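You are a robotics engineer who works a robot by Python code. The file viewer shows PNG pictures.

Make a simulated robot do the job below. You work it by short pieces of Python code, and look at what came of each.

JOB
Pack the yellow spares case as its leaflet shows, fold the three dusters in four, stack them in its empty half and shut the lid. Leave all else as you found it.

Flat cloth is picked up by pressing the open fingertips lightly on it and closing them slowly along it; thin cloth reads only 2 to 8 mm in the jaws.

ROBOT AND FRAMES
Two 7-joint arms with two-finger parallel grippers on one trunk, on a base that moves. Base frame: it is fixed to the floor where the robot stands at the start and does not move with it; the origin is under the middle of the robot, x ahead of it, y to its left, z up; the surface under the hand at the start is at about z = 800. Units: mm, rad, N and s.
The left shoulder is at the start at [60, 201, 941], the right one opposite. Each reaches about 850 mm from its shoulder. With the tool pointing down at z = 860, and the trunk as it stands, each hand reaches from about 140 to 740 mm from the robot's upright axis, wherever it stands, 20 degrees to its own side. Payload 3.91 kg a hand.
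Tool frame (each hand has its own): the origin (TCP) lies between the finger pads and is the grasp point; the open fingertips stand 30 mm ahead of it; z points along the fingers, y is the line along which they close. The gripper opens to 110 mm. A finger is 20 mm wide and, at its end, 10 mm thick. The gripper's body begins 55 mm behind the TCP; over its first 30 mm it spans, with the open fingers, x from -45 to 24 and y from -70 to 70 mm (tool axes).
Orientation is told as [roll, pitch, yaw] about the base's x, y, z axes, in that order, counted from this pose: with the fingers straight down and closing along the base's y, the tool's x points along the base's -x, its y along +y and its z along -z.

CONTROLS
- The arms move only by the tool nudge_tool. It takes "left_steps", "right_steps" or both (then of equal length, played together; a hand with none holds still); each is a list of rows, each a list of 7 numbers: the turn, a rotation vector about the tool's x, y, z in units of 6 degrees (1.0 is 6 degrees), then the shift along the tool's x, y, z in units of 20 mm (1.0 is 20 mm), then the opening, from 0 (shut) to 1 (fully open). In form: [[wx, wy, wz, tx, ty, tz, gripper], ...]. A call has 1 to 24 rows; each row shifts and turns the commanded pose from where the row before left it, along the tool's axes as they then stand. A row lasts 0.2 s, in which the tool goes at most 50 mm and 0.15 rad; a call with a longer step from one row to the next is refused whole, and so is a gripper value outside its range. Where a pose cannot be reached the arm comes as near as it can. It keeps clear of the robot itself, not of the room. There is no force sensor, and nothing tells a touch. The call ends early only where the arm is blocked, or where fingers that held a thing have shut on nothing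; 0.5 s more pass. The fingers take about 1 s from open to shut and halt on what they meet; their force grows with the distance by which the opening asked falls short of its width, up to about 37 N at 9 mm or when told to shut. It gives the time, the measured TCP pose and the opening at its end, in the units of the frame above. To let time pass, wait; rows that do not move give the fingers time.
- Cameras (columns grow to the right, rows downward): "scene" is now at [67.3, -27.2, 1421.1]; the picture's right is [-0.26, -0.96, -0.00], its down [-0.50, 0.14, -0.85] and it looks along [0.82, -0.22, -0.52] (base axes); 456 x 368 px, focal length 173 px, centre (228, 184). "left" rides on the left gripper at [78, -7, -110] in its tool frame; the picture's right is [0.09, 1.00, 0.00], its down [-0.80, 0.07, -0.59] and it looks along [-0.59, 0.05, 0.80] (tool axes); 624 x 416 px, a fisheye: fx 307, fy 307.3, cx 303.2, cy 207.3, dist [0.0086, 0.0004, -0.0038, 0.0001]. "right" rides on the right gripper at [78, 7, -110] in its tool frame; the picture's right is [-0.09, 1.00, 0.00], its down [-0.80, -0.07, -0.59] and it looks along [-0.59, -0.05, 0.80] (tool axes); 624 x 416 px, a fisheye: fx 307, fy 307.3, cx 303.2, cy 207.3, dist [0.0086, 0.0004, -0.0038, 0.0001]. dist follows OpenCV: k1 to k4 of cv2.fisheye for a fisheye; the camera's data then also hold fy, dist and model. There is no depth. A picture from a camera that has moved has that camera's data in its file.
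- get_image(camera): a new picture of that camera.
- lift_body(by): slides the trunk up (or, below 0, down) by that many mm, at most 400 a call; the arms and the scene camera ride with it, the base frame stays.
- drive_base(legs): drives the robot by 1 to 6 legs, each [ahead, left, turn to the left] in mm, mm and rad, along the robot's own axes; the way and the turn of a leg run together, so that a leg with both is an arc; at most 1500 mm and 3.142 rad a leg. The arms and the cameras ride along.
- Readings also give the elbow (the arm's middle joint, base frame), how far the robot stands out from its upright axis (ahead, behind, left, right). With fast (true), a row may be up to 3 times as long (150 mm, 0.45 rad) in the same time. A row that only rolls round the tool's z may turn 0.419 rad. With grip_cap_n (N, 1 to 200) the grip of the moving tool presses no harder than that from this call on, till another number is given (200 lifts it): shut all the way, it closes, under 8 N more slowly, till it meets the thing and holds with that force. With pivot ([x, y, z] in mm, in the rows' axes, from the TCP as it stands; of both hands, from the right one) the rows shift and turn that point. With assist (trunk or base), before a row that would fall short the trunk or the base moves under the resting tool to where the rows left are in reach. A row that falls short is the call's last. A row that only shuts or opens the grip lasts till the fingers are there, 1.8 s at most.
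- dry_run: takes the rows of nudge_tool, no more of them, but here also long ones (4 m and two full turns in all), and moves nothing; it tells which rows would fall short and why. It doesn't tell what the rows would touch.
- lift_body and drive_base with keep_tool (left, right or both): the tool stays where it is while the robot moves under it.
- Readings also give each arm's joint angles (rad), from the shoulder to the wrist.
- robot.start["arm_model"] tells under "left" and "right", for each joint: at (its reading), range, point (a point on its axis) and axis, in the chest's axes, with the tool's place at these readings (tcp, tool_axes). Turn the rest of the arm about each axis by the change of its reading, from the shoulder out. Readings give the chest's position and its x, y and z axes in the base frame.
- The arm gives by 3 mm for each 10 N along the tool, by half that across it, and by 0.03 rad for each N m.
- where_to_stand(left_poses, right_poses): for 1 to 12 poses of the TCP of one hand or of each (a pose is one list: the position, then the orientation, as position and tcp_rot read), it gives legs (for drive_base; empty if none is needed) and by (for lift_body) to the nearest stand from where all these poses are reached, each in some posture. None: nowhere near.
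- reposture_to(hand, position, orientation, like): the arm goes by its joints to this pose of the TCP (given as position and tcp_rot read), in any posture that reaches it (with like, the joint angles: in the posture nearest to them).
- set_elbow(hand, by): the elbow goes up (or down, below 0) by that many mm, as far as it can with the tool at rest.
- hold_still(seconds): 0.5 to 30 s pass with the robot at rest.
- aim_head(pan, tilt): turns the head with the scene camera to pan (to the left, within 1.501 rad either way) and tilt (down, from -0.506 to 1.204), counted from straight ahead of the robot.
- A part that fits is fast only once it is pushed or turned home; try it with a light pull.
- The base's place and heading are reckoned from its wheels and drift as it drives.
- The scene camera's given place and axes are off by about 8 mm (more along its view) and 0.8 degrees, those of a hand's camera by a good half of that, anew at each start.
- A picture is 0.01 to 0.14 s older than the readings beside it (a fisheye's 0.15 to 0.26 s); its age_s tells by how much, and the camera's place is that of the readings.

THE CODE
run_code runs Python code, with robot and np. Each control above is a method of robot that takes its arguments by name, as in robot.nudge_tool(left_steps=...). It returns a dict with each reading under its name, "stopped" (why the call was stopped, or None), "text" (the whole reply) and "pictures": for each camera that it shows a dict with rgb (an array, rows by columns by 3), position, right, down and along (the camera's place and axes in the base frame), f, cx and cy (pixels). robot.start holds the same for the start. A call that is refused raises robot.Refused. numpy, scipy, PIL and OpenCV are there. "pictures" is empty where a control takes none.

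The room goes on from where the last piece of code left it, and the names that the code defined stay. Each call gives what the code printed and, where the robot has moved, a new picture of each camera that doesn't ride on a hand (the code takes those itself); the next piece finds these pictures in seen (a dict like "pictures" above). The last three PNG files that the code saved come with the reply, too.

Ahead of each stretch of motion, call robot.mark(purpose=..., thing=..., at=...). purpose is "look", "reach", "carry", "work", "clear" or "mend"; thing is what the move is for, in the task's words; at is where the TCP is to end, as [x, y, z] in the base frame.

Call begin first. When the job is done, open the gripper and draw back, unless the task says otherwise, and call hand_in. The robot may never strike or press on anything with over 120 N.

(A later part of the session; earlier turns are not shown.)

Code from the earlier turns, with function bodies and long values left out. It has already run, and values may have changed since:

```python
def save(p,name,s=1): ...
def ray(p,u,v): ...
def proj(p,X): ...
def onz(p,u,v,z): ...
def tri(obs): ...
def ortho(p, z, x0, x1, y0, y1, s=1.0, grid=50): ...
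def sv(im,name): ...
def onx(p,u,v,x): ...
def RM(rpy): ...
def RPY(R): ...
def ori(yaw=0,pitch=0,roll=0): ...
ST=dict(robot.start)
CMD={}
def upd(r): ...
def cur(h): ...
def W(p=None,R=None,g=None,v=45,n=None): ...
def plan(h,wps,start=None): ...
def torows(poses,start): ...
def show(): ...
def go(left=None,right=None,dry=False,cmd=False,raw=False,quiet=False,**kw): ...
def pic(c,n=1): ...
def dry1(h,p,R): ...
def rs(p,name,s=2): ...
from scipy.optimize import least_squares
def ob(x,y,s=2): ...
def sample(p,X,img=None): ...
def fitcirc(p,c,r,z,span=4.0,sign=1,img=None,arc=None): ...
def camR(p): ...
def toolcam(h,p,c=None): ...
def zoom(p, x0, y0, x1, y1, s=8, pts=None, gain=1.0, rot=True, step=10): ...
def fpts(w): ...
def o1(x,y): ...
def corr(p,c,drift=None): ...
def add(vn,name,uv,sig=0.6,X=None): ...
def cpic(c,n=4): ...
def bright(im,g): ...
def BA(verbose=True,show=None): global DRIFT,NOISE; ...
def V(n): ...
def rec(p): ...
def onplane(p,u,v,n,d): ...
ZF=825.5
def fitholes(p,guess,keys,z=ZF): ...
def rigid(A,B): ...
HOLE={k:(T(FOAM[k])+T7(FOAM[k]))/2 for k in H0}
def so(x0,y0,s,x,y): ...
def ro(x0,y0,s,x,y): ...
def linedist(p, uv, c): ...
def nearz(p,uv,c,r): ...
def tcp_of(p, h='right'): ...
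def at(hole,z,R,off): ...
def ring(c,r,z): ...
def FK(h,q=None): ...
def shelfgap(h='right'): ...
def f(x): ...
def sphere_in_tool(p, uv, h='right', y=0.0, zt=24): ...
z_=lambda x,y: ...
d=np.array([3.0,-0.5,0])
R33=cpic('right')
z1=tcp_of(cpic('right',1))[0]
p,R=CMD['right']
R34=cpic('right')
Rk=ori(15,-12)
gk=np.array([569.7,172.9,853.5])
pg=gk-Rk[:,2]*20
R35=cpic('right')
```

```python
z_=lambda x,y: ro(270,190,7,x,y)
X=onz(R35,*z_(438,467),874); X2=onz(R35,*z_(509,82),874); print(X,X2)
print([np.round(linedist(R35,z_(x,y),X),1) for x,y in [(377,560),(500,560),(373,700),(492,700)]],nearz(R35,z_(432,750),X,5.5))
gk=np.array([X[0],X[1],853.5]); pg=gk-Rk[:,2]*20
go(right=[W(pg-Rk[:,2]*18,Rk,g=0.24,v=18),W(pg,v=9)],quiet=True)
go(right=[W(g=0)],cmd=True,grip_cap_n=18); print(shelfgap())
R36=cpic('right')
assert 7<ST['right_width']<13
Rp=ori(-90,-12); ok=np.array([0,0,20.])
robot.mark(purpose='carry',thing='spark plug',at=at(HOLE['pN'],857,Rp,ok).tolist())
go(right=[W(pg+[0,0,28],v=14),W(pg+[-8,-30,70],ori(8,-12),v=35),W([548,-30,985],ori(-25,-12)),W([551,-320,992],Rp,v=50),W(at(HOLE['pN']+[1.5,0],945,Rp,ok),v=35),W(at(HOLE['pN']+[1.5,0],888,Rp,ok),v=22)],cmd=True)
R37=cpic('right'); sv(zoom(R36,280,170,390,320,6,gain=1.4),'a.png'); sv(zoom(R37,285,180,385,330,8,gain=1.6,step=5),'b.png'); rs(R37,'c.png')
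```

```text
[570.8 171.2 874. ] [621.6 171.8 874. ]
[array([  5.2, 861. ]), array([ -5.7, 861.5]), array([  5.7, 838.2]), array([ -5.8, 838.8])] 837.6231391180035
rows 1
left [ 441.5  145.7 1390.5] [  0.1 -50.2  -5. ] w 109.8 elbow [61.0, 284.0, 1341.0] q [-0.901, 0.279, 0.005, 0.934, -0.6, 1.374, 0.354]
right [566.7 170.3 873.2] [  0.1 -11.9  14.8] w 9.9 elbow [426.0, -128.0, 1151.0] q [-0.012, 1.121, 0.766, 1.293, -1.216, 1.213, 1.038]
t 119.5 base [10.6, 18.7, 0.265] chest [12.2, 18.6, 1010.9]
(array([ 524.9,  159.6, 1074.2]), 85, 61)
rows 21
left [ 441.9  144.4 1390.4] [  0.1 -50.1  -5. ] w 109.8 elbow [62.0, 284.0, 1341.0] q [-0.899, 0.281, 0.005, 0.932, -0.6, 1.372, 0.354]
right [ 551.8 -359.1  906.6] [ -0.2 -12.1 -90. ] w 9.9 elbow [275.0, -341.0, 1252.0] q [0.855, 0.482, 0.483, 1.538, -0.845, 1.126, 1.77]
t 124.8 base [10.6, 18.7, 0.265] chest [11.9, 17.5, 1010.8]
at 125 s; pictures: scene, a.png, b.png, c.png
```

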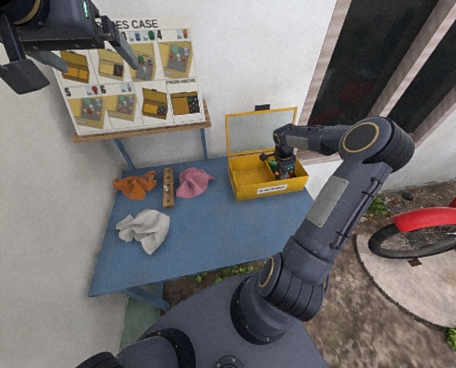

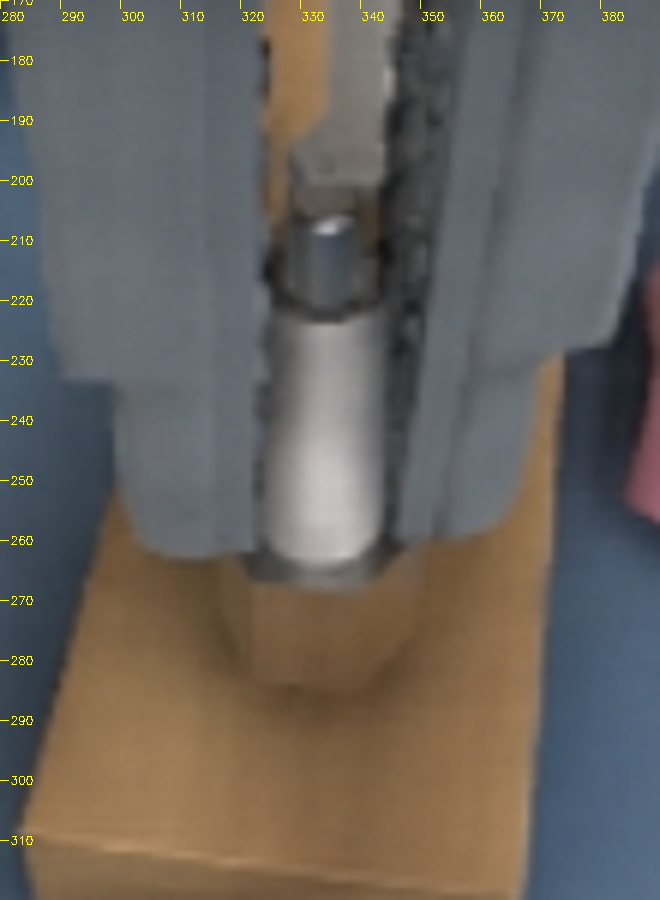

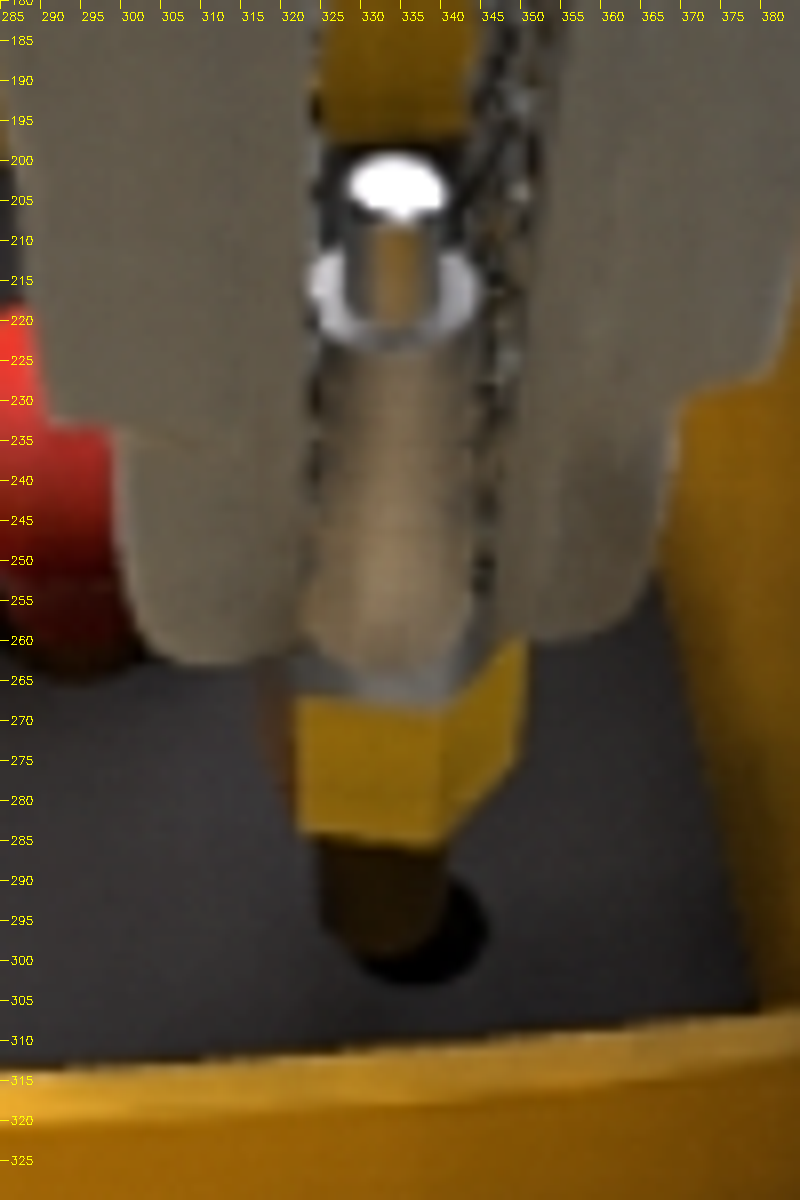

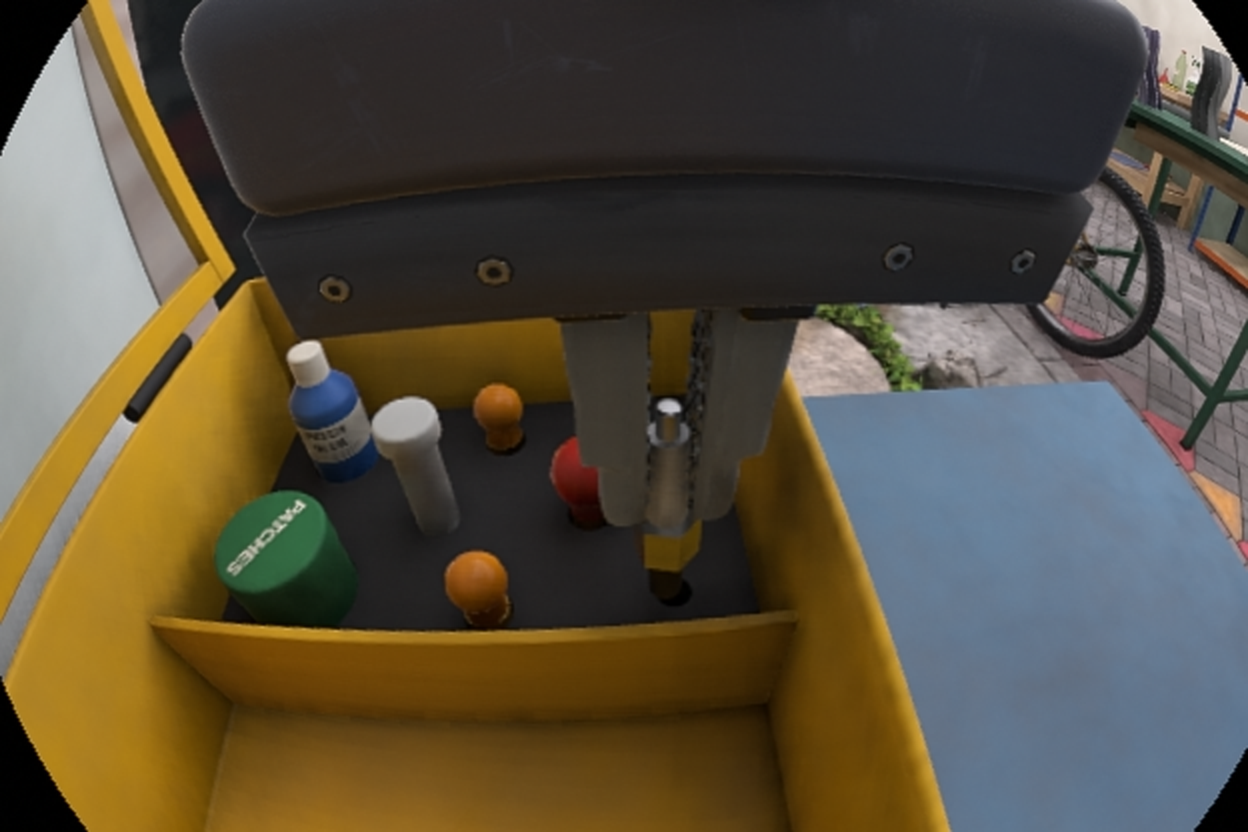

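```python
R37=cpic('right'); z_=lambda x,y: ro(285,180,8,x,y)
p36,R36m=tcp_of(R36); top36=onz(R36,*z_(397,187),874); ot=R36m.T@(top36-p36); oa=R36m.T@np.array([0,0,-1.]); print(top36,ot,oa)
pt,Rt=tcp_of(R37); top=pt+Rt@ot; ax=Rt@oa; print('top',top,np.round(ax,3).tolist(),'tcp',pt,'cmd',CMD['right'][0])
B=top+ax*68
e=[linedist(R37,z_(x,y),B) for x,y in[(319,880),(447,880)]]; print(np.round(e,1))
zb=nearz(R37,z_(385,962),B,4.7); print('B',B,'bottom',zb,'hex bottom',nearz(R37,z_(365,840),B,8))
pts=np.array([onz(R37,*z_(x,y),ZF) for x,y in[(455,877),(478,898),(489,928),(480,958),(455,979),(420,986),(385,981),(358,964)]])
s=least_squares(lambda c:np.linalg.norm(pts[:,:2]-c,axis=1)-5.75,[549,-364]); print(s.x,s.fun)
```

```text
[571.5 171.8 874. ] [-4.5 -0.6  0.9] [ 0.2 -0.   1. ]
top [ 551.3 -362.7  907.5] [-0.006, -0.004, -1.0] tcp [ 551.9 -358.1  907.5] cmd [ 551.1 -359.4  907.6]
[[  5.1 837.6]
 [ -4.8 838. ]]
B [ 550.9 -362.9  839.5] bottom 832.9742811533888 hex bottom 854.5861010283036
[ 547.7 -365.9] [ 0.2  0.   0.1  0.1  0.  -0.1  0.1  0.3]
at 125 s; pictures: none, as the robot has not moved
```

```python
p,R=CMD['right']; d=np.array([-3.05,-3.8,0])
go(right=[W(p+d+[0,0,-3],v=7,n=2),W(p+d+[0,0,-15],v=4)],cmd=True,quiet=True)
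R38=cpic('right'); print(tcp_of(R38)[0],CMD['right'][0],ST['right_tcp_rot']); sv(zoom(R38,285,180,385,330,8,gain=2.2,step=5),'a.png')
```

```text
[ 549.1 -361.9  896. ] [ 548.  -363.2  892.6] [0.0, -0.206, -1.571]
at 126 s; pictures: scene, a.png
```

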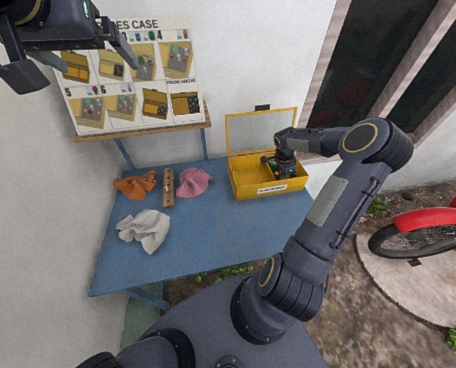

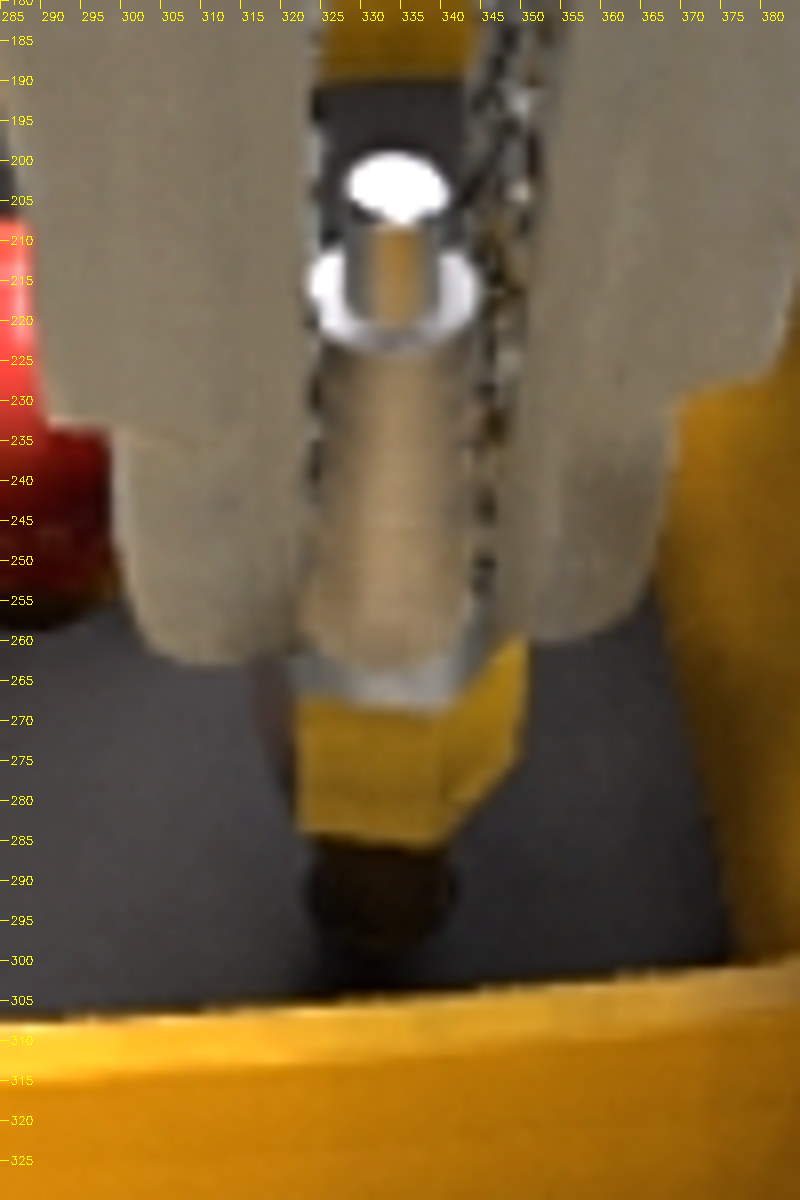

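```python
R38=cpic('right',16)
ne=onz(R38,*z_(385,962),ZF); print('thread near edge',ne,'left/right',onz(R38,*z_(319,905),ZF),onz(R38,*z_(447,905),ZF))
print('hole sides',onz(R38,*z_(302,890),ZF),onz(R38,*z_(463,888),ZF))
print('divider',onz(R38,*z_(400,1040),857),onz(R37,*z_(400,1052+10),857))
sv(zoom(R38,310,275,355,310,24,gain=4.5,step=5,pts=proj(R38,ring([547.7,-365.9],5.75,ZF))),'a.png')
sv(zoom(R37,310,275,355,310,24,gain=4.5,step=5,pts=proj(R37,ring([547.7,-365.9],5.75,ZF))),'b.png')
```

```text
thread near edge [ 549.  -359.1  825.5] left/right [ 553.5 -364.7  825.5] [ 543.8 -363.7  825.5]
hole sides [ 554.7 -366.2  825.5] [ 542.4 -365.2  825.5]
divider [ 551.2 -334.6  857. ] [ 553.1 -335.9  857. ]
at 126 s; pictures: a.png, b.png
```

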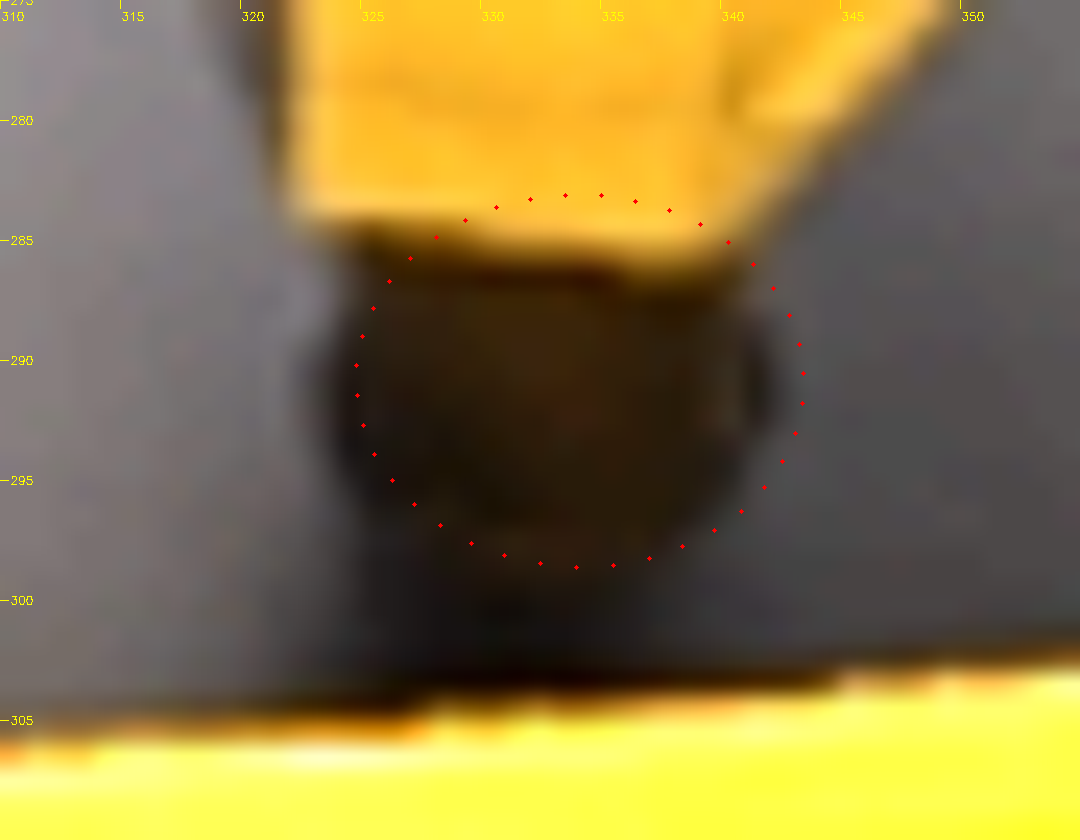

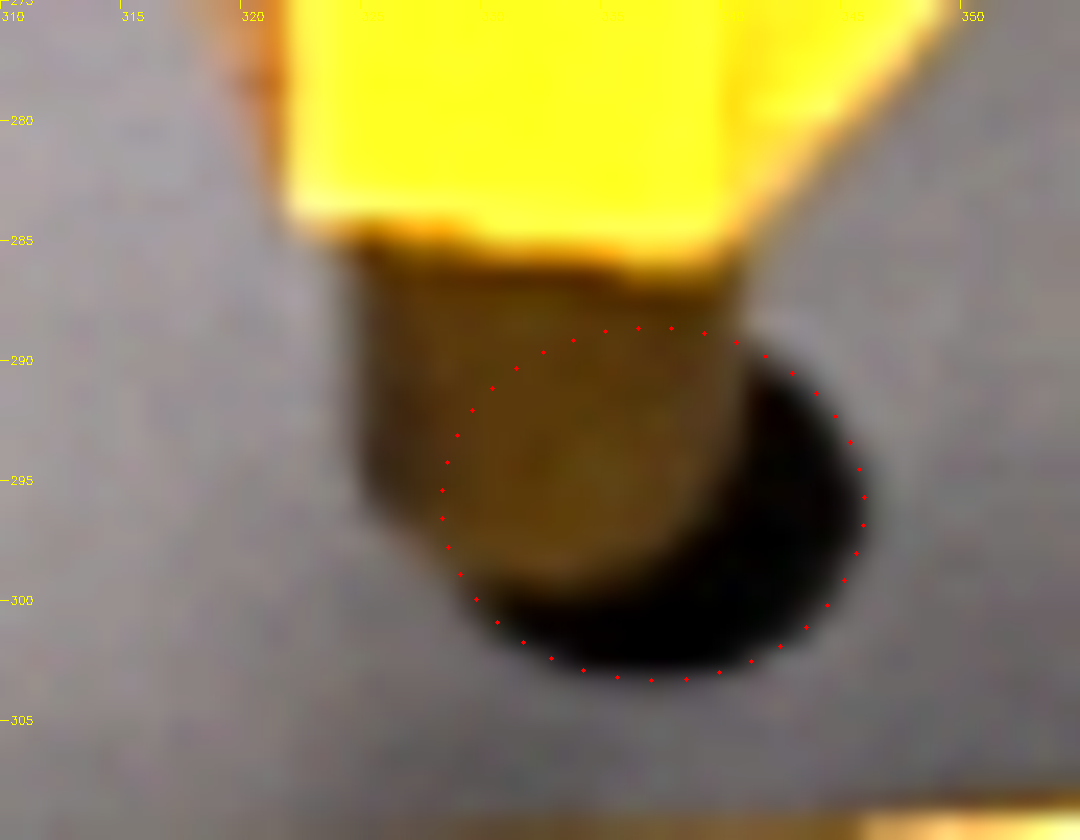

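```python
p,R=CMD['right']; d=np.array([0,-1.6,0])
robot.mark(purpose='mend',thing='spark plug',at=(p+d+[0,0,-4]).tolist())
go(right=[W(p+[0,0,4.5],v=5),W(p+d+[0,0,4.5],n=2),W(p+d+[0,0,-3],v=2.5)],cmd=True,quiet=True)
R39=cpic('right',8); print(tcp_of(R39)[0],CMD['right'][0],ST['right_tcp_rot']); sv(zoom(R39,305,255,365,315,14,gain=3,step=5),'a.png')
```

```text
[ 548.8 -363.8  888.9] [ 548.  -364.8  889.6] [-0.002, -0.204, -1.571]
at 128 s; pictures: scene, a.png
```

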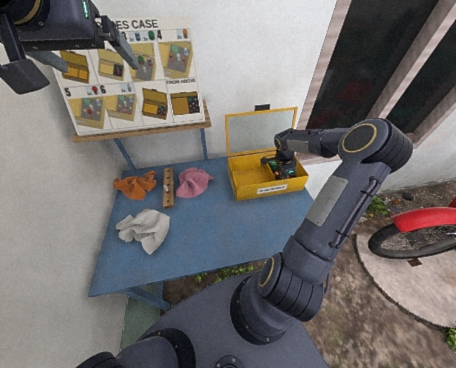

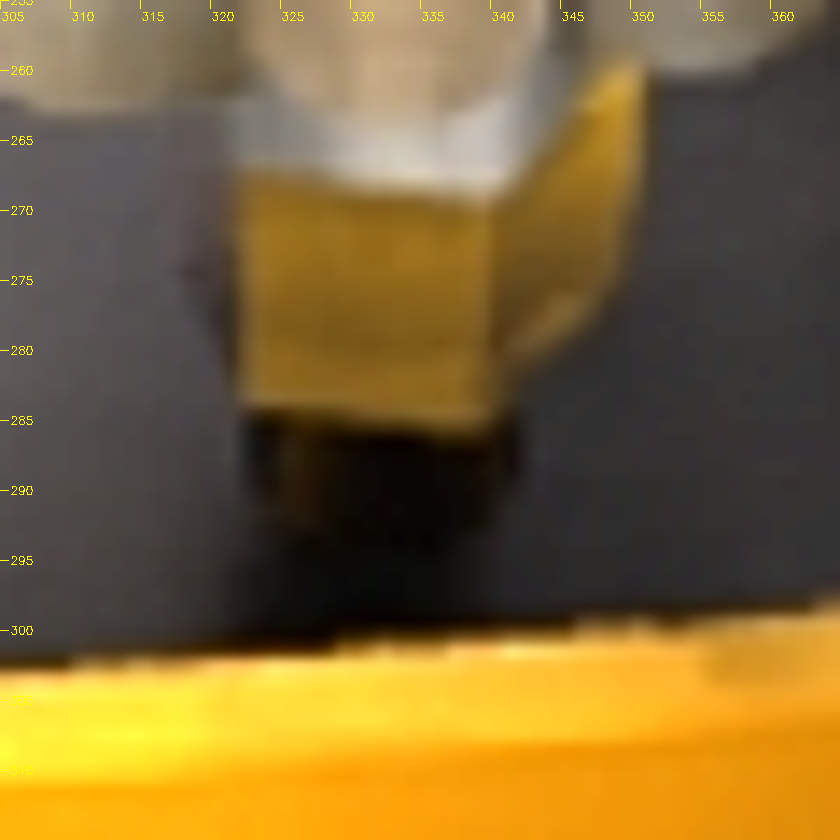

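```python
p,R=CMD['right']
robot.mark(purpose='carry',thing='spark plug',at=(p+[0,0,-12.5]).tolist())
go(right=[W(p+[0,0,-12.5],v=4.5)],cmd=True,quiet=True)
R40=cpic('right'); z1=tcp_of(R40)[0]; print(z1,CMD['right'][0]); PLUG_OFF=CMD['right'][0][:2]-HOLE['pN']
assert z1[2]<880.5
p,R=CMD['right']
robot.mark(purpose='clear',thing='spark plug',at=[556,-350,965])
go(right=[W(p+[0.3,0,1],g=0.145,n=3),W(g=0.145),W(p+[0.5,0,38],v=15),W([556,-350,965],g=0.2,v=40)],cmd=True,grip_cap_n=200,quiet=True)
R41=cpic('right'); sv(zoom(R41,150,160,450,416,4,gain=1.3),'a.png')
gk=np.array([621.3,172.2,853.5]); pg=gk-Rk[:,2]*20
robot.mark(purpose='reach',thing='spark plug',at=pg.tolist())
go(right=[W([550,90,950],Rk,g=0.27,v=50),W([582,163,905],v=30),W(pg+[-18,-4,18],v=20)],cmd=True); print(shelfgap())
R42=cpic('right'); sv(zoom(R42,270,170,400,330,7,gain=1.4),'b.png')
print('expect',o1(*proj(R42,[621.3,172.2,874])))
```

```text
[ 548.7 -363.4  878.1] [ 548.  -364.8  877.1]
rows 19
left [ 441.4  145.7 1390.5] [  0.1 -50.2  -5. ] w 109.8 elbow [62.0, 284.0, 1341.0] q [-0.901, 0.281, 0.005, 0.93, -0.602, 1.375, 0.354]
right [598.6 168.3 891.4] [  0.3 -12.   14.9] w 30.8 elbow [426.0, -122.0, 1150.0] q [-0.03, 1.127, 0.754, 1.155, -1.168, 1.251, 0.915]
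t 135.8 base [10.6, 18.7, 0.265] chest [12.2, 18.7, 1010.2]
(array([ 556. ,  157.1, 1093. ]), 49, 26)
expect (np.float64(334.75543227839205), np.float64(207.09714792449515))
at 136 s; pictures: scene, a.png, b.png
```

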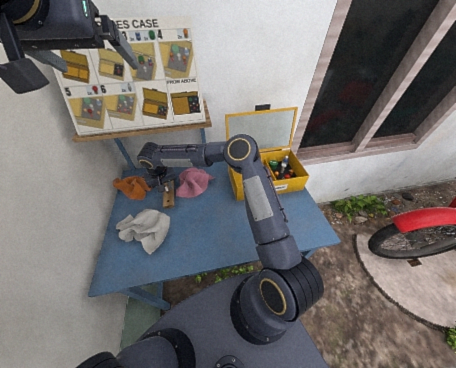

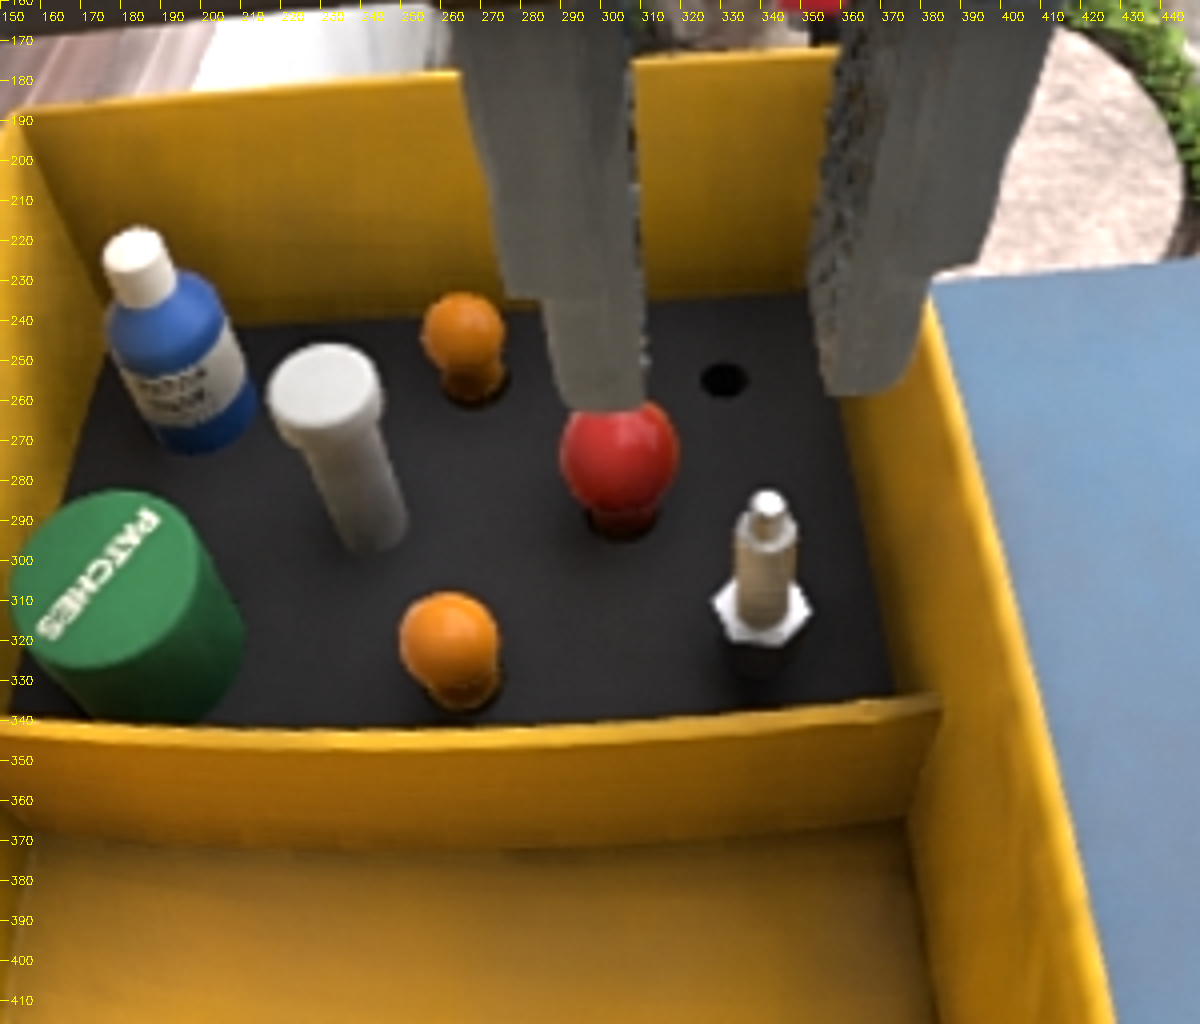

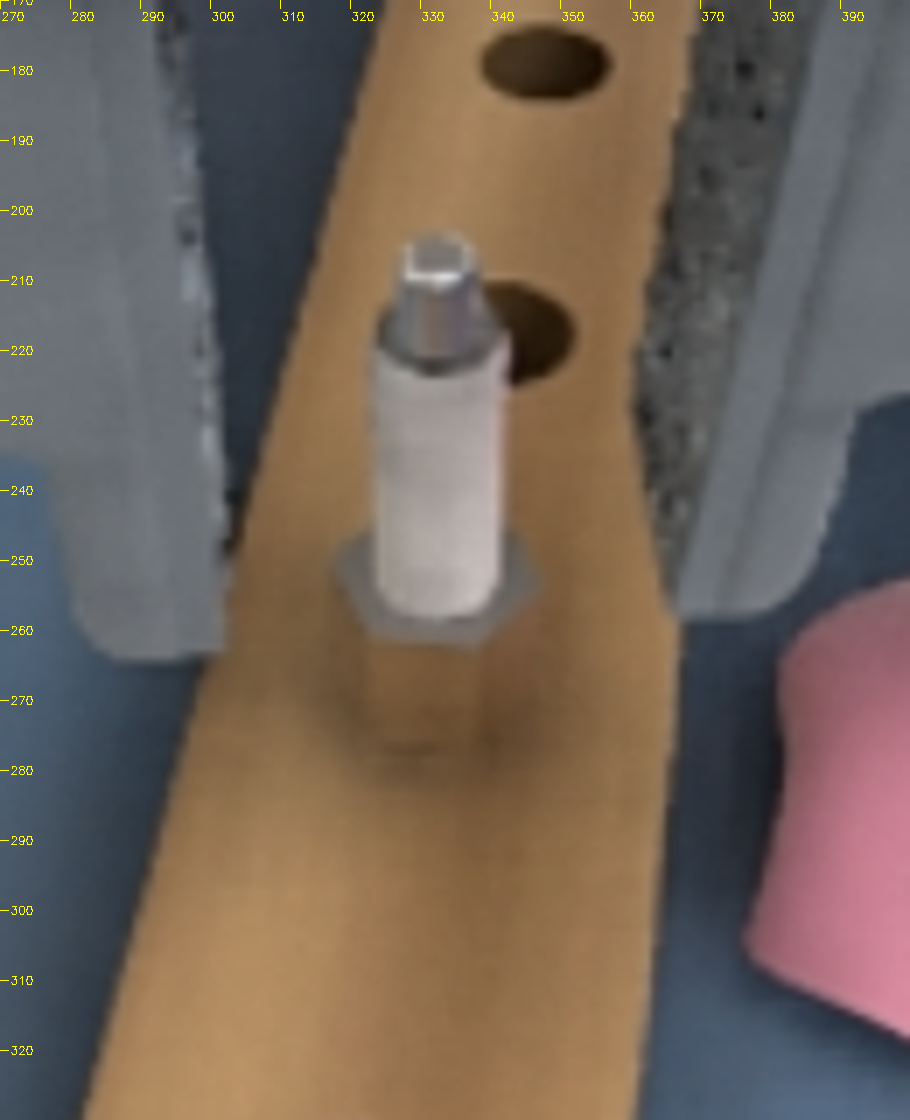

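```python
X=onz(R42,*ro(270,170,7,436,257),874); print(X)
gk=np.array([X[0],X[1],853.5]); pg=gk-Rk[:,2]*20
go(right=[W(pg+[-5,-1,6],Rk,g=0.23,v=14),W(pg,v=8)],quiet=True)
go(right=[W(g=0)],cmd=True,grip_cap_n=18); print(shelfgap())
R43=cpic('right')
assert 7<ST['right_width']<13
Rp=ori(-90,-12); tg=np.array([*(HOLE['pF']+PLUG_OFF),877.5])
robot.mark(purpose='carry',thing='spark plug',at=tg.tolist())
go(right=[W(pg+[0,0,23],v=12),W(pg+[-32,-8,30],v=30),W(pg+[-55,-40,70],ori(8,-12),v=40),W([548,-30,985],ori(-25,-12)),W([551,-390,992],Rp,v=50),W(tg+[1,1,85],v=35),W(tg+[0,0,24],v=22)],cmd=True)
R44=cpic('right',8); sv(np.hstack([zoom(R43,285,180,385,330,7,gain=1.4),zoom(R44,285,180,385,330,7,gain=2,step=5)]),'a.png'); sv(zoom(R44,310,275,355,315,24,gain=4.5,step=5),'b.png')
```

```text
[621.4 173.6 874. ]
rows 1
left [ 441.5  145.9 1390.4] [  0.1 -50.2  -5. ] w 109.8 elbow [62.0, 284.0, 1341.0] q [-0.901, 0.281, 0.005, 0.93, -0.6, 1.375, 0.354]
right [617.8 171.9 873.2] [ -0.3 -12.1  15. ] w 9.9 elbow [432.0, -111.0, 1130.0] q [-0.035, 1.196, 0.754, 1.065, -1.201, 1.257, 0.871]
t 138.8 base [10.6, 18.7, 0.265] chest [12.2, 18.7, 1010.2]
(array([ 573.9,  162.9, 1074.8]), 42, 22)
rows 23
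left [ 441.9  144.3 1390.4] [  0.1 -50.1  -5. ] w 109.8 elbow [62.0, 284.0, 1341.0] q [-0.899, 0.281, 0.005, 0.932, -0.599, 1.374, 0.353]
right [ 549.6 -438.   902.2] [  0.2 -12.3 -90. ] w 9.9 elbow [268.0, -361.0, 1240.0] q [0.988, 0.513, 0.466, 1.412, -0.812, 1.101, 1.56]
t 144.4 base [10.6, 18.7, 0.265] chest [11.9, 17.3, 1010.7]
at 144 s; pictures: scene, a.png, b.png
```

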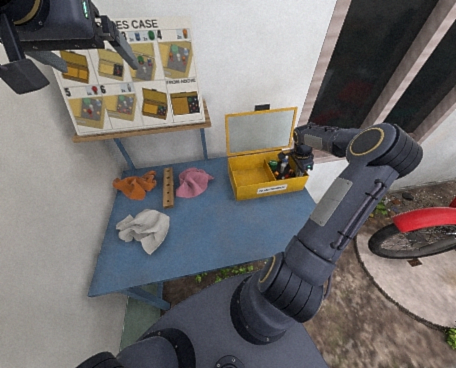

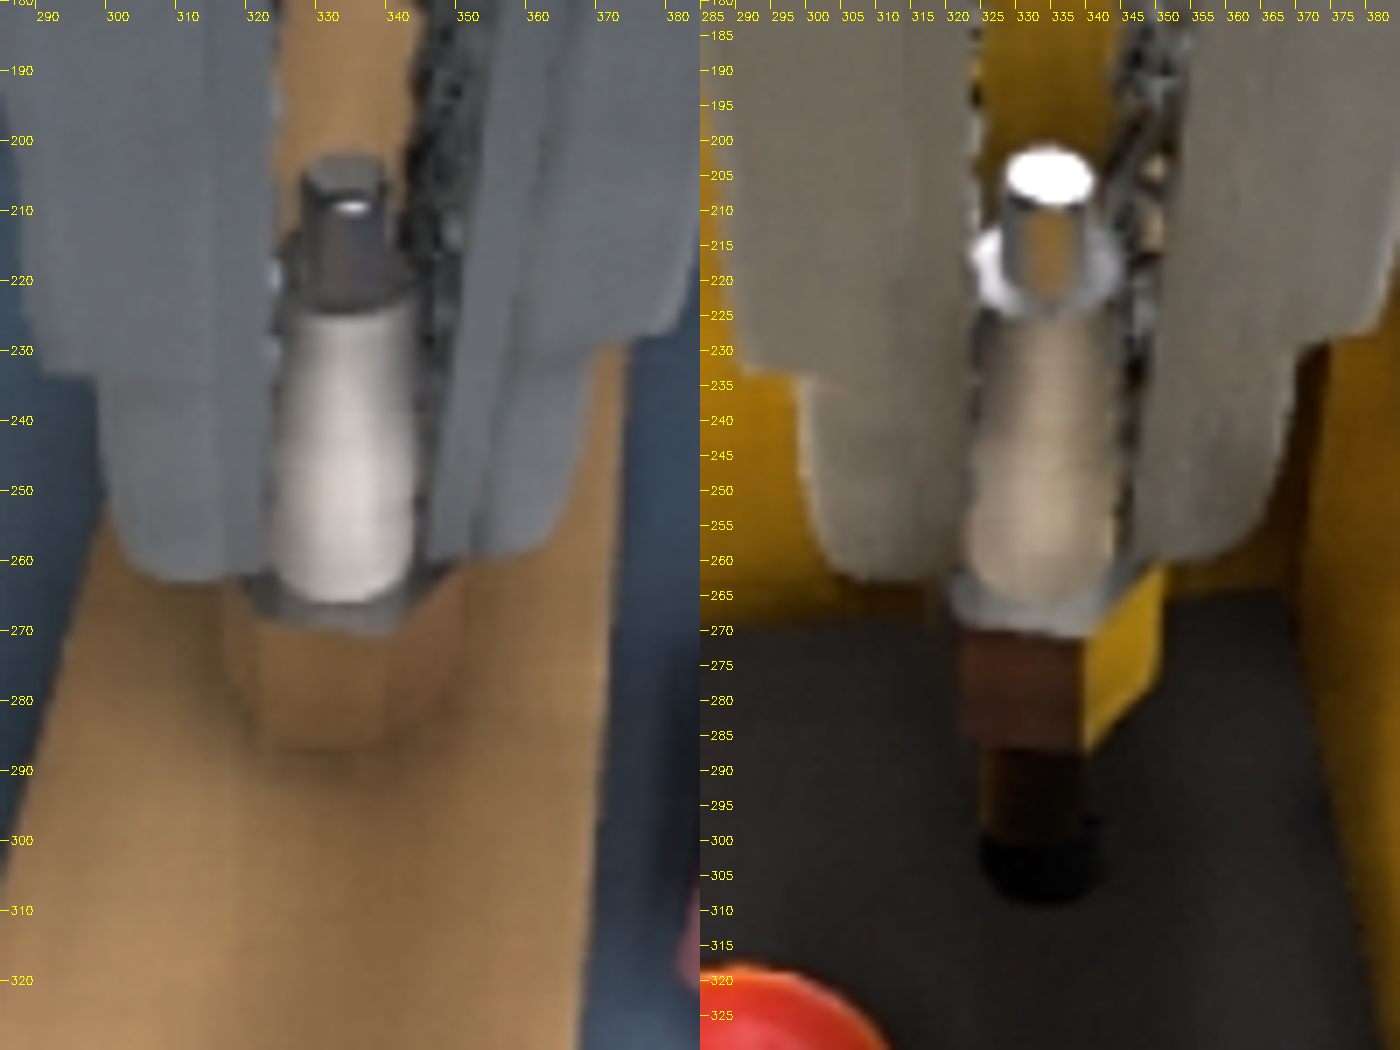

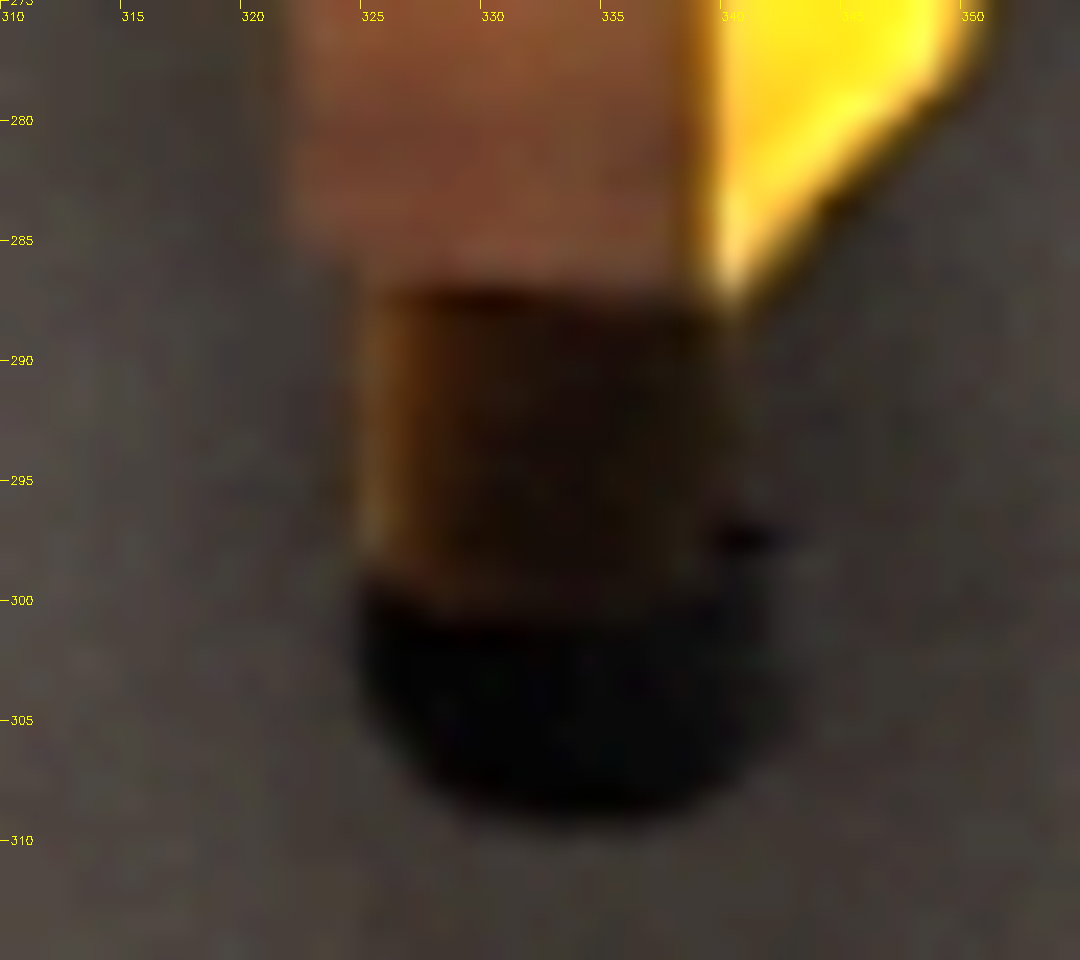

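```python
z_=lambda x,y: ro(310,275,24,x,y)
pt,Rt=tcp_of(R44); zb=pt[2]-70.5+(tcp_of(R36)[0][2]-tcp_of(R43)[0][2])*0
pts=np.array([onz(R44,*z_(x,y),ZF) for x,y in[(352,650),(380,745),(450,805),(570,834),(690,808),(760,760),(795,680)]])
s=least_squares(lambda c:np.linalg.norm(pts[:,:2]-c,axis=1)-5.75,[549,-438]); print(s.x,s.fun)
ne=onz(R44,*z_(545,636),zb); l=onz(R44,*z_(355,480),zb); r_=onz(R44,*z_(745,470),zb); print(pt,zb,ne,l,r_)
B=np.array([(l[0]+r_[0])/2,ne[1]-5.0]); d=np.array([*(s.x-B),0]); print(B,d)
assert np.abs(d).max()<4
p,R=CMD['right']
go(right=[W(p+d+[0,0,-1],v=7,n=2),W(p+d+[0,0,-12],v=3)],cmd=True,quiet=True)
R45=cpic('right',8); print(tcp_of(R45)[0],CMD['right'][0]); sv(zoom(R45,305,255,365,315,14,gain=3,step=5),'a.png')
```

```text
[ 548.9 -437.6] [ 0.1  0.1  0.  -0.1 -0.1  0.1  0.1]
[ 549.6 -436.9  903. ] 832.4845008988314 [ 550.1 -433.9  832.5] [ 554.5 -439.   832.5] [ 544.6 -438.3  832.5]
[ 549.5 -438.9] [-0.6  1.2  0. ]
[ 549.  -435.8  890.7] [ 547.3 -435.9  889.5]
at 146 s; pictures: scene, a.png
```

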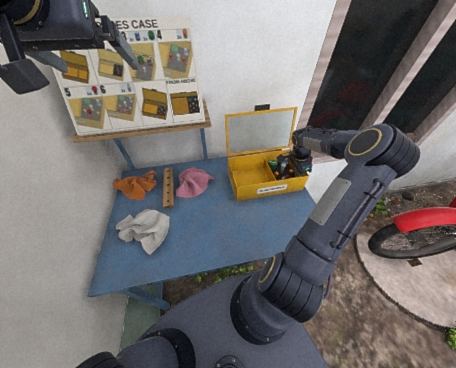

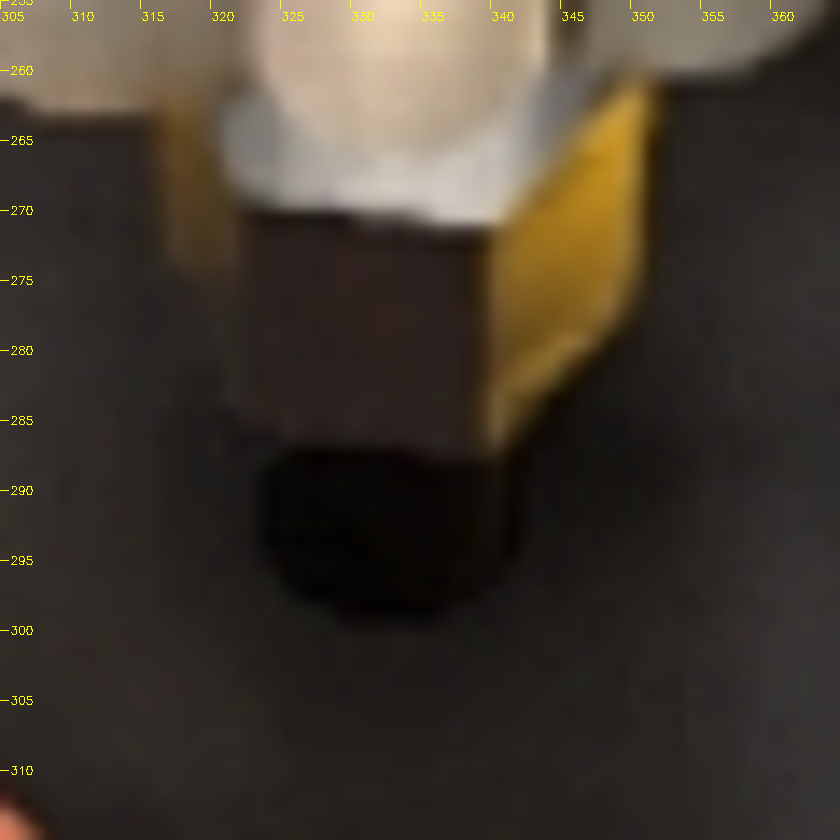

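```python
p,R=CMD['right']
go(right=[W(p+[0,0,-13.5],v=4.5)],cmd=True,quiet=True)
z1=tcp_of(cpic('right',1))[0]; print(z1,CMD['right'][0])
assert z1[2]<880.5
p,R=CMD['right']
robot.mark(purpose='clear',thing='spark plug',at=[580,-400,985])
go(right=[W(p+[0.3,0,1],g=0.145,n=3),W(g=0.145),W(p+[0.5,0,38],v=15),W([580,-400,985],ori(-60,-8),g=0.5,v=40)],cmd=True,grip_cap_n=200)
R46=cpic('right'); rs(R46,'a.png')
S4=cpic('scene',8); sv(zoom(S4,80,150,320,305,5,rot=False),'b.png')
```

```text
[ 548.7 -435.4  878.2] [ 547.3 -435.9  876. ]
rows 11
left [ 441.9  144.3 1390.4] [  0.1 -50.1  -5. ] w 109.8 elbow [62.0, 284.0, 1342.0] q [-0.899, 0.281, 0.005, 0.935, -0.6, 1.37, 0.354]
right [ 581.6 -400.5  986.4] [  0.   -8.  -59.9] w 54.7 elbow [260.0, -353.0, 1252.0] q [0.972, 0.466, 0.625, 1.26, -0.717, 1.295, 1.0]
t 149.6 base [10.6, 18.7, 0.265] chest [11.9, 17.4, 1011.2]
at 150 s; pictures: scene, a.png, b.png
```

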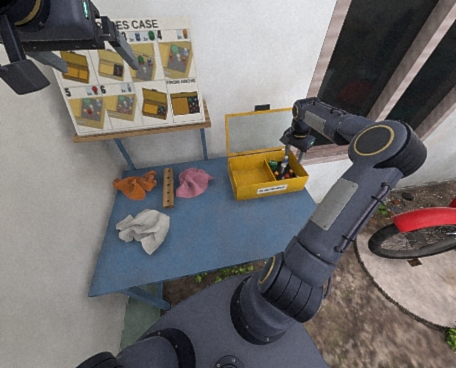

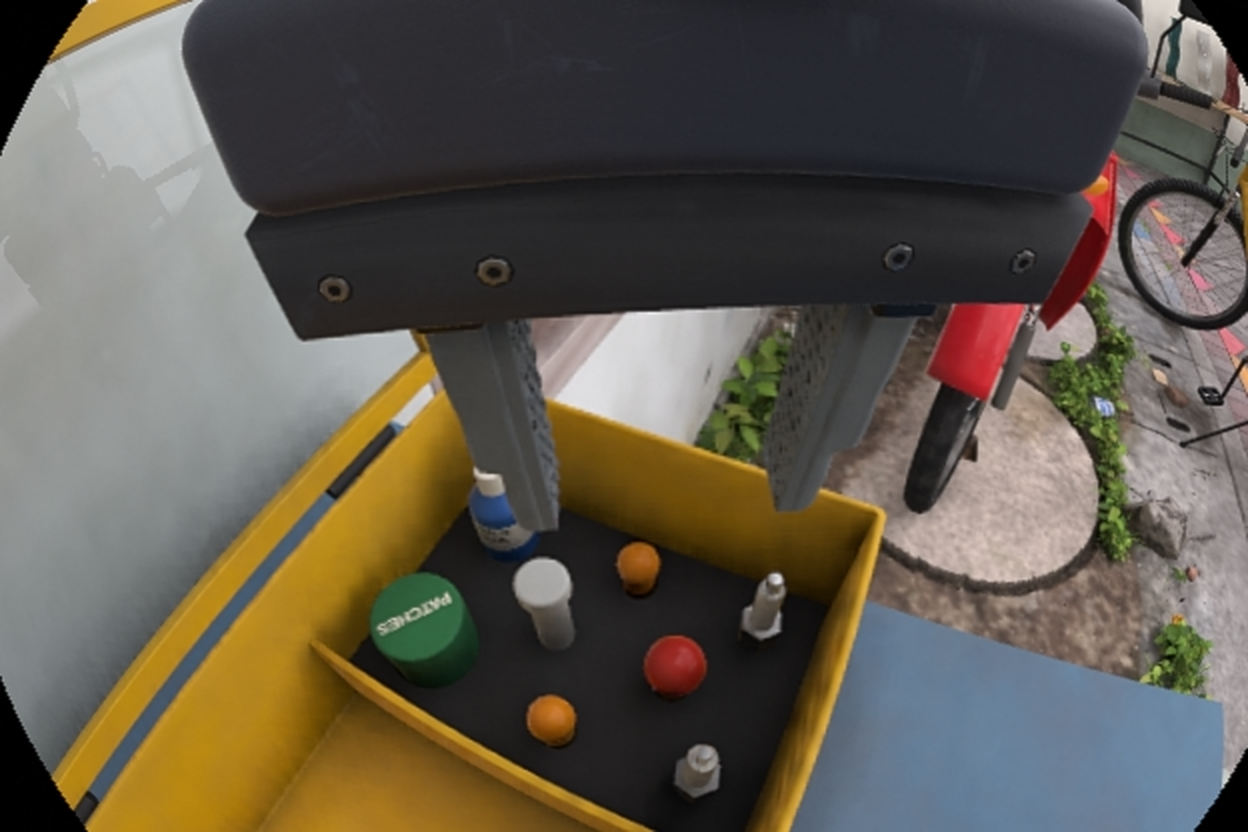

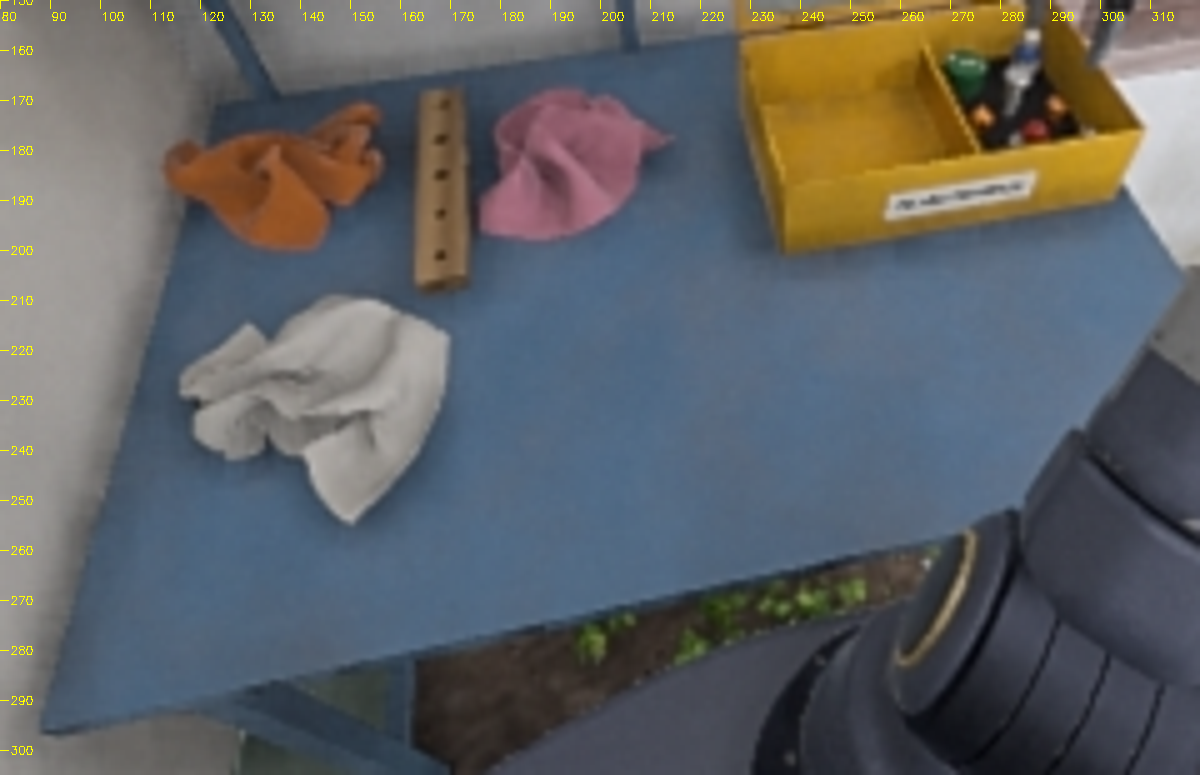

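```python
def con(im,lo,hi): return np.clip((im.astype(float)-lo)*255/(hi-lo),0,255).astype(np.uint8)
a=con(ortho(V('L0'),803,320,580,150,420,2.6,grid=50),40,190); b=con(ortho(V('R1'),803,320,580,150,420,2.6,grid=50),40,200)
c=con(ortho(V('R9'),803,320,580,150,420,2.6,grid=50),40,190); d=con(ortho(S4,803,320,580,150,420,2.6,grid=50),40,200)
sv(np.vstack([np.hstack([a,b]),np.hstack([c,d])]),'a.png')
rs(R35,'b.png'); rs(R42,'c.png')
```

```text
at 150 s; pictures: a.png, b.png, c.png
```

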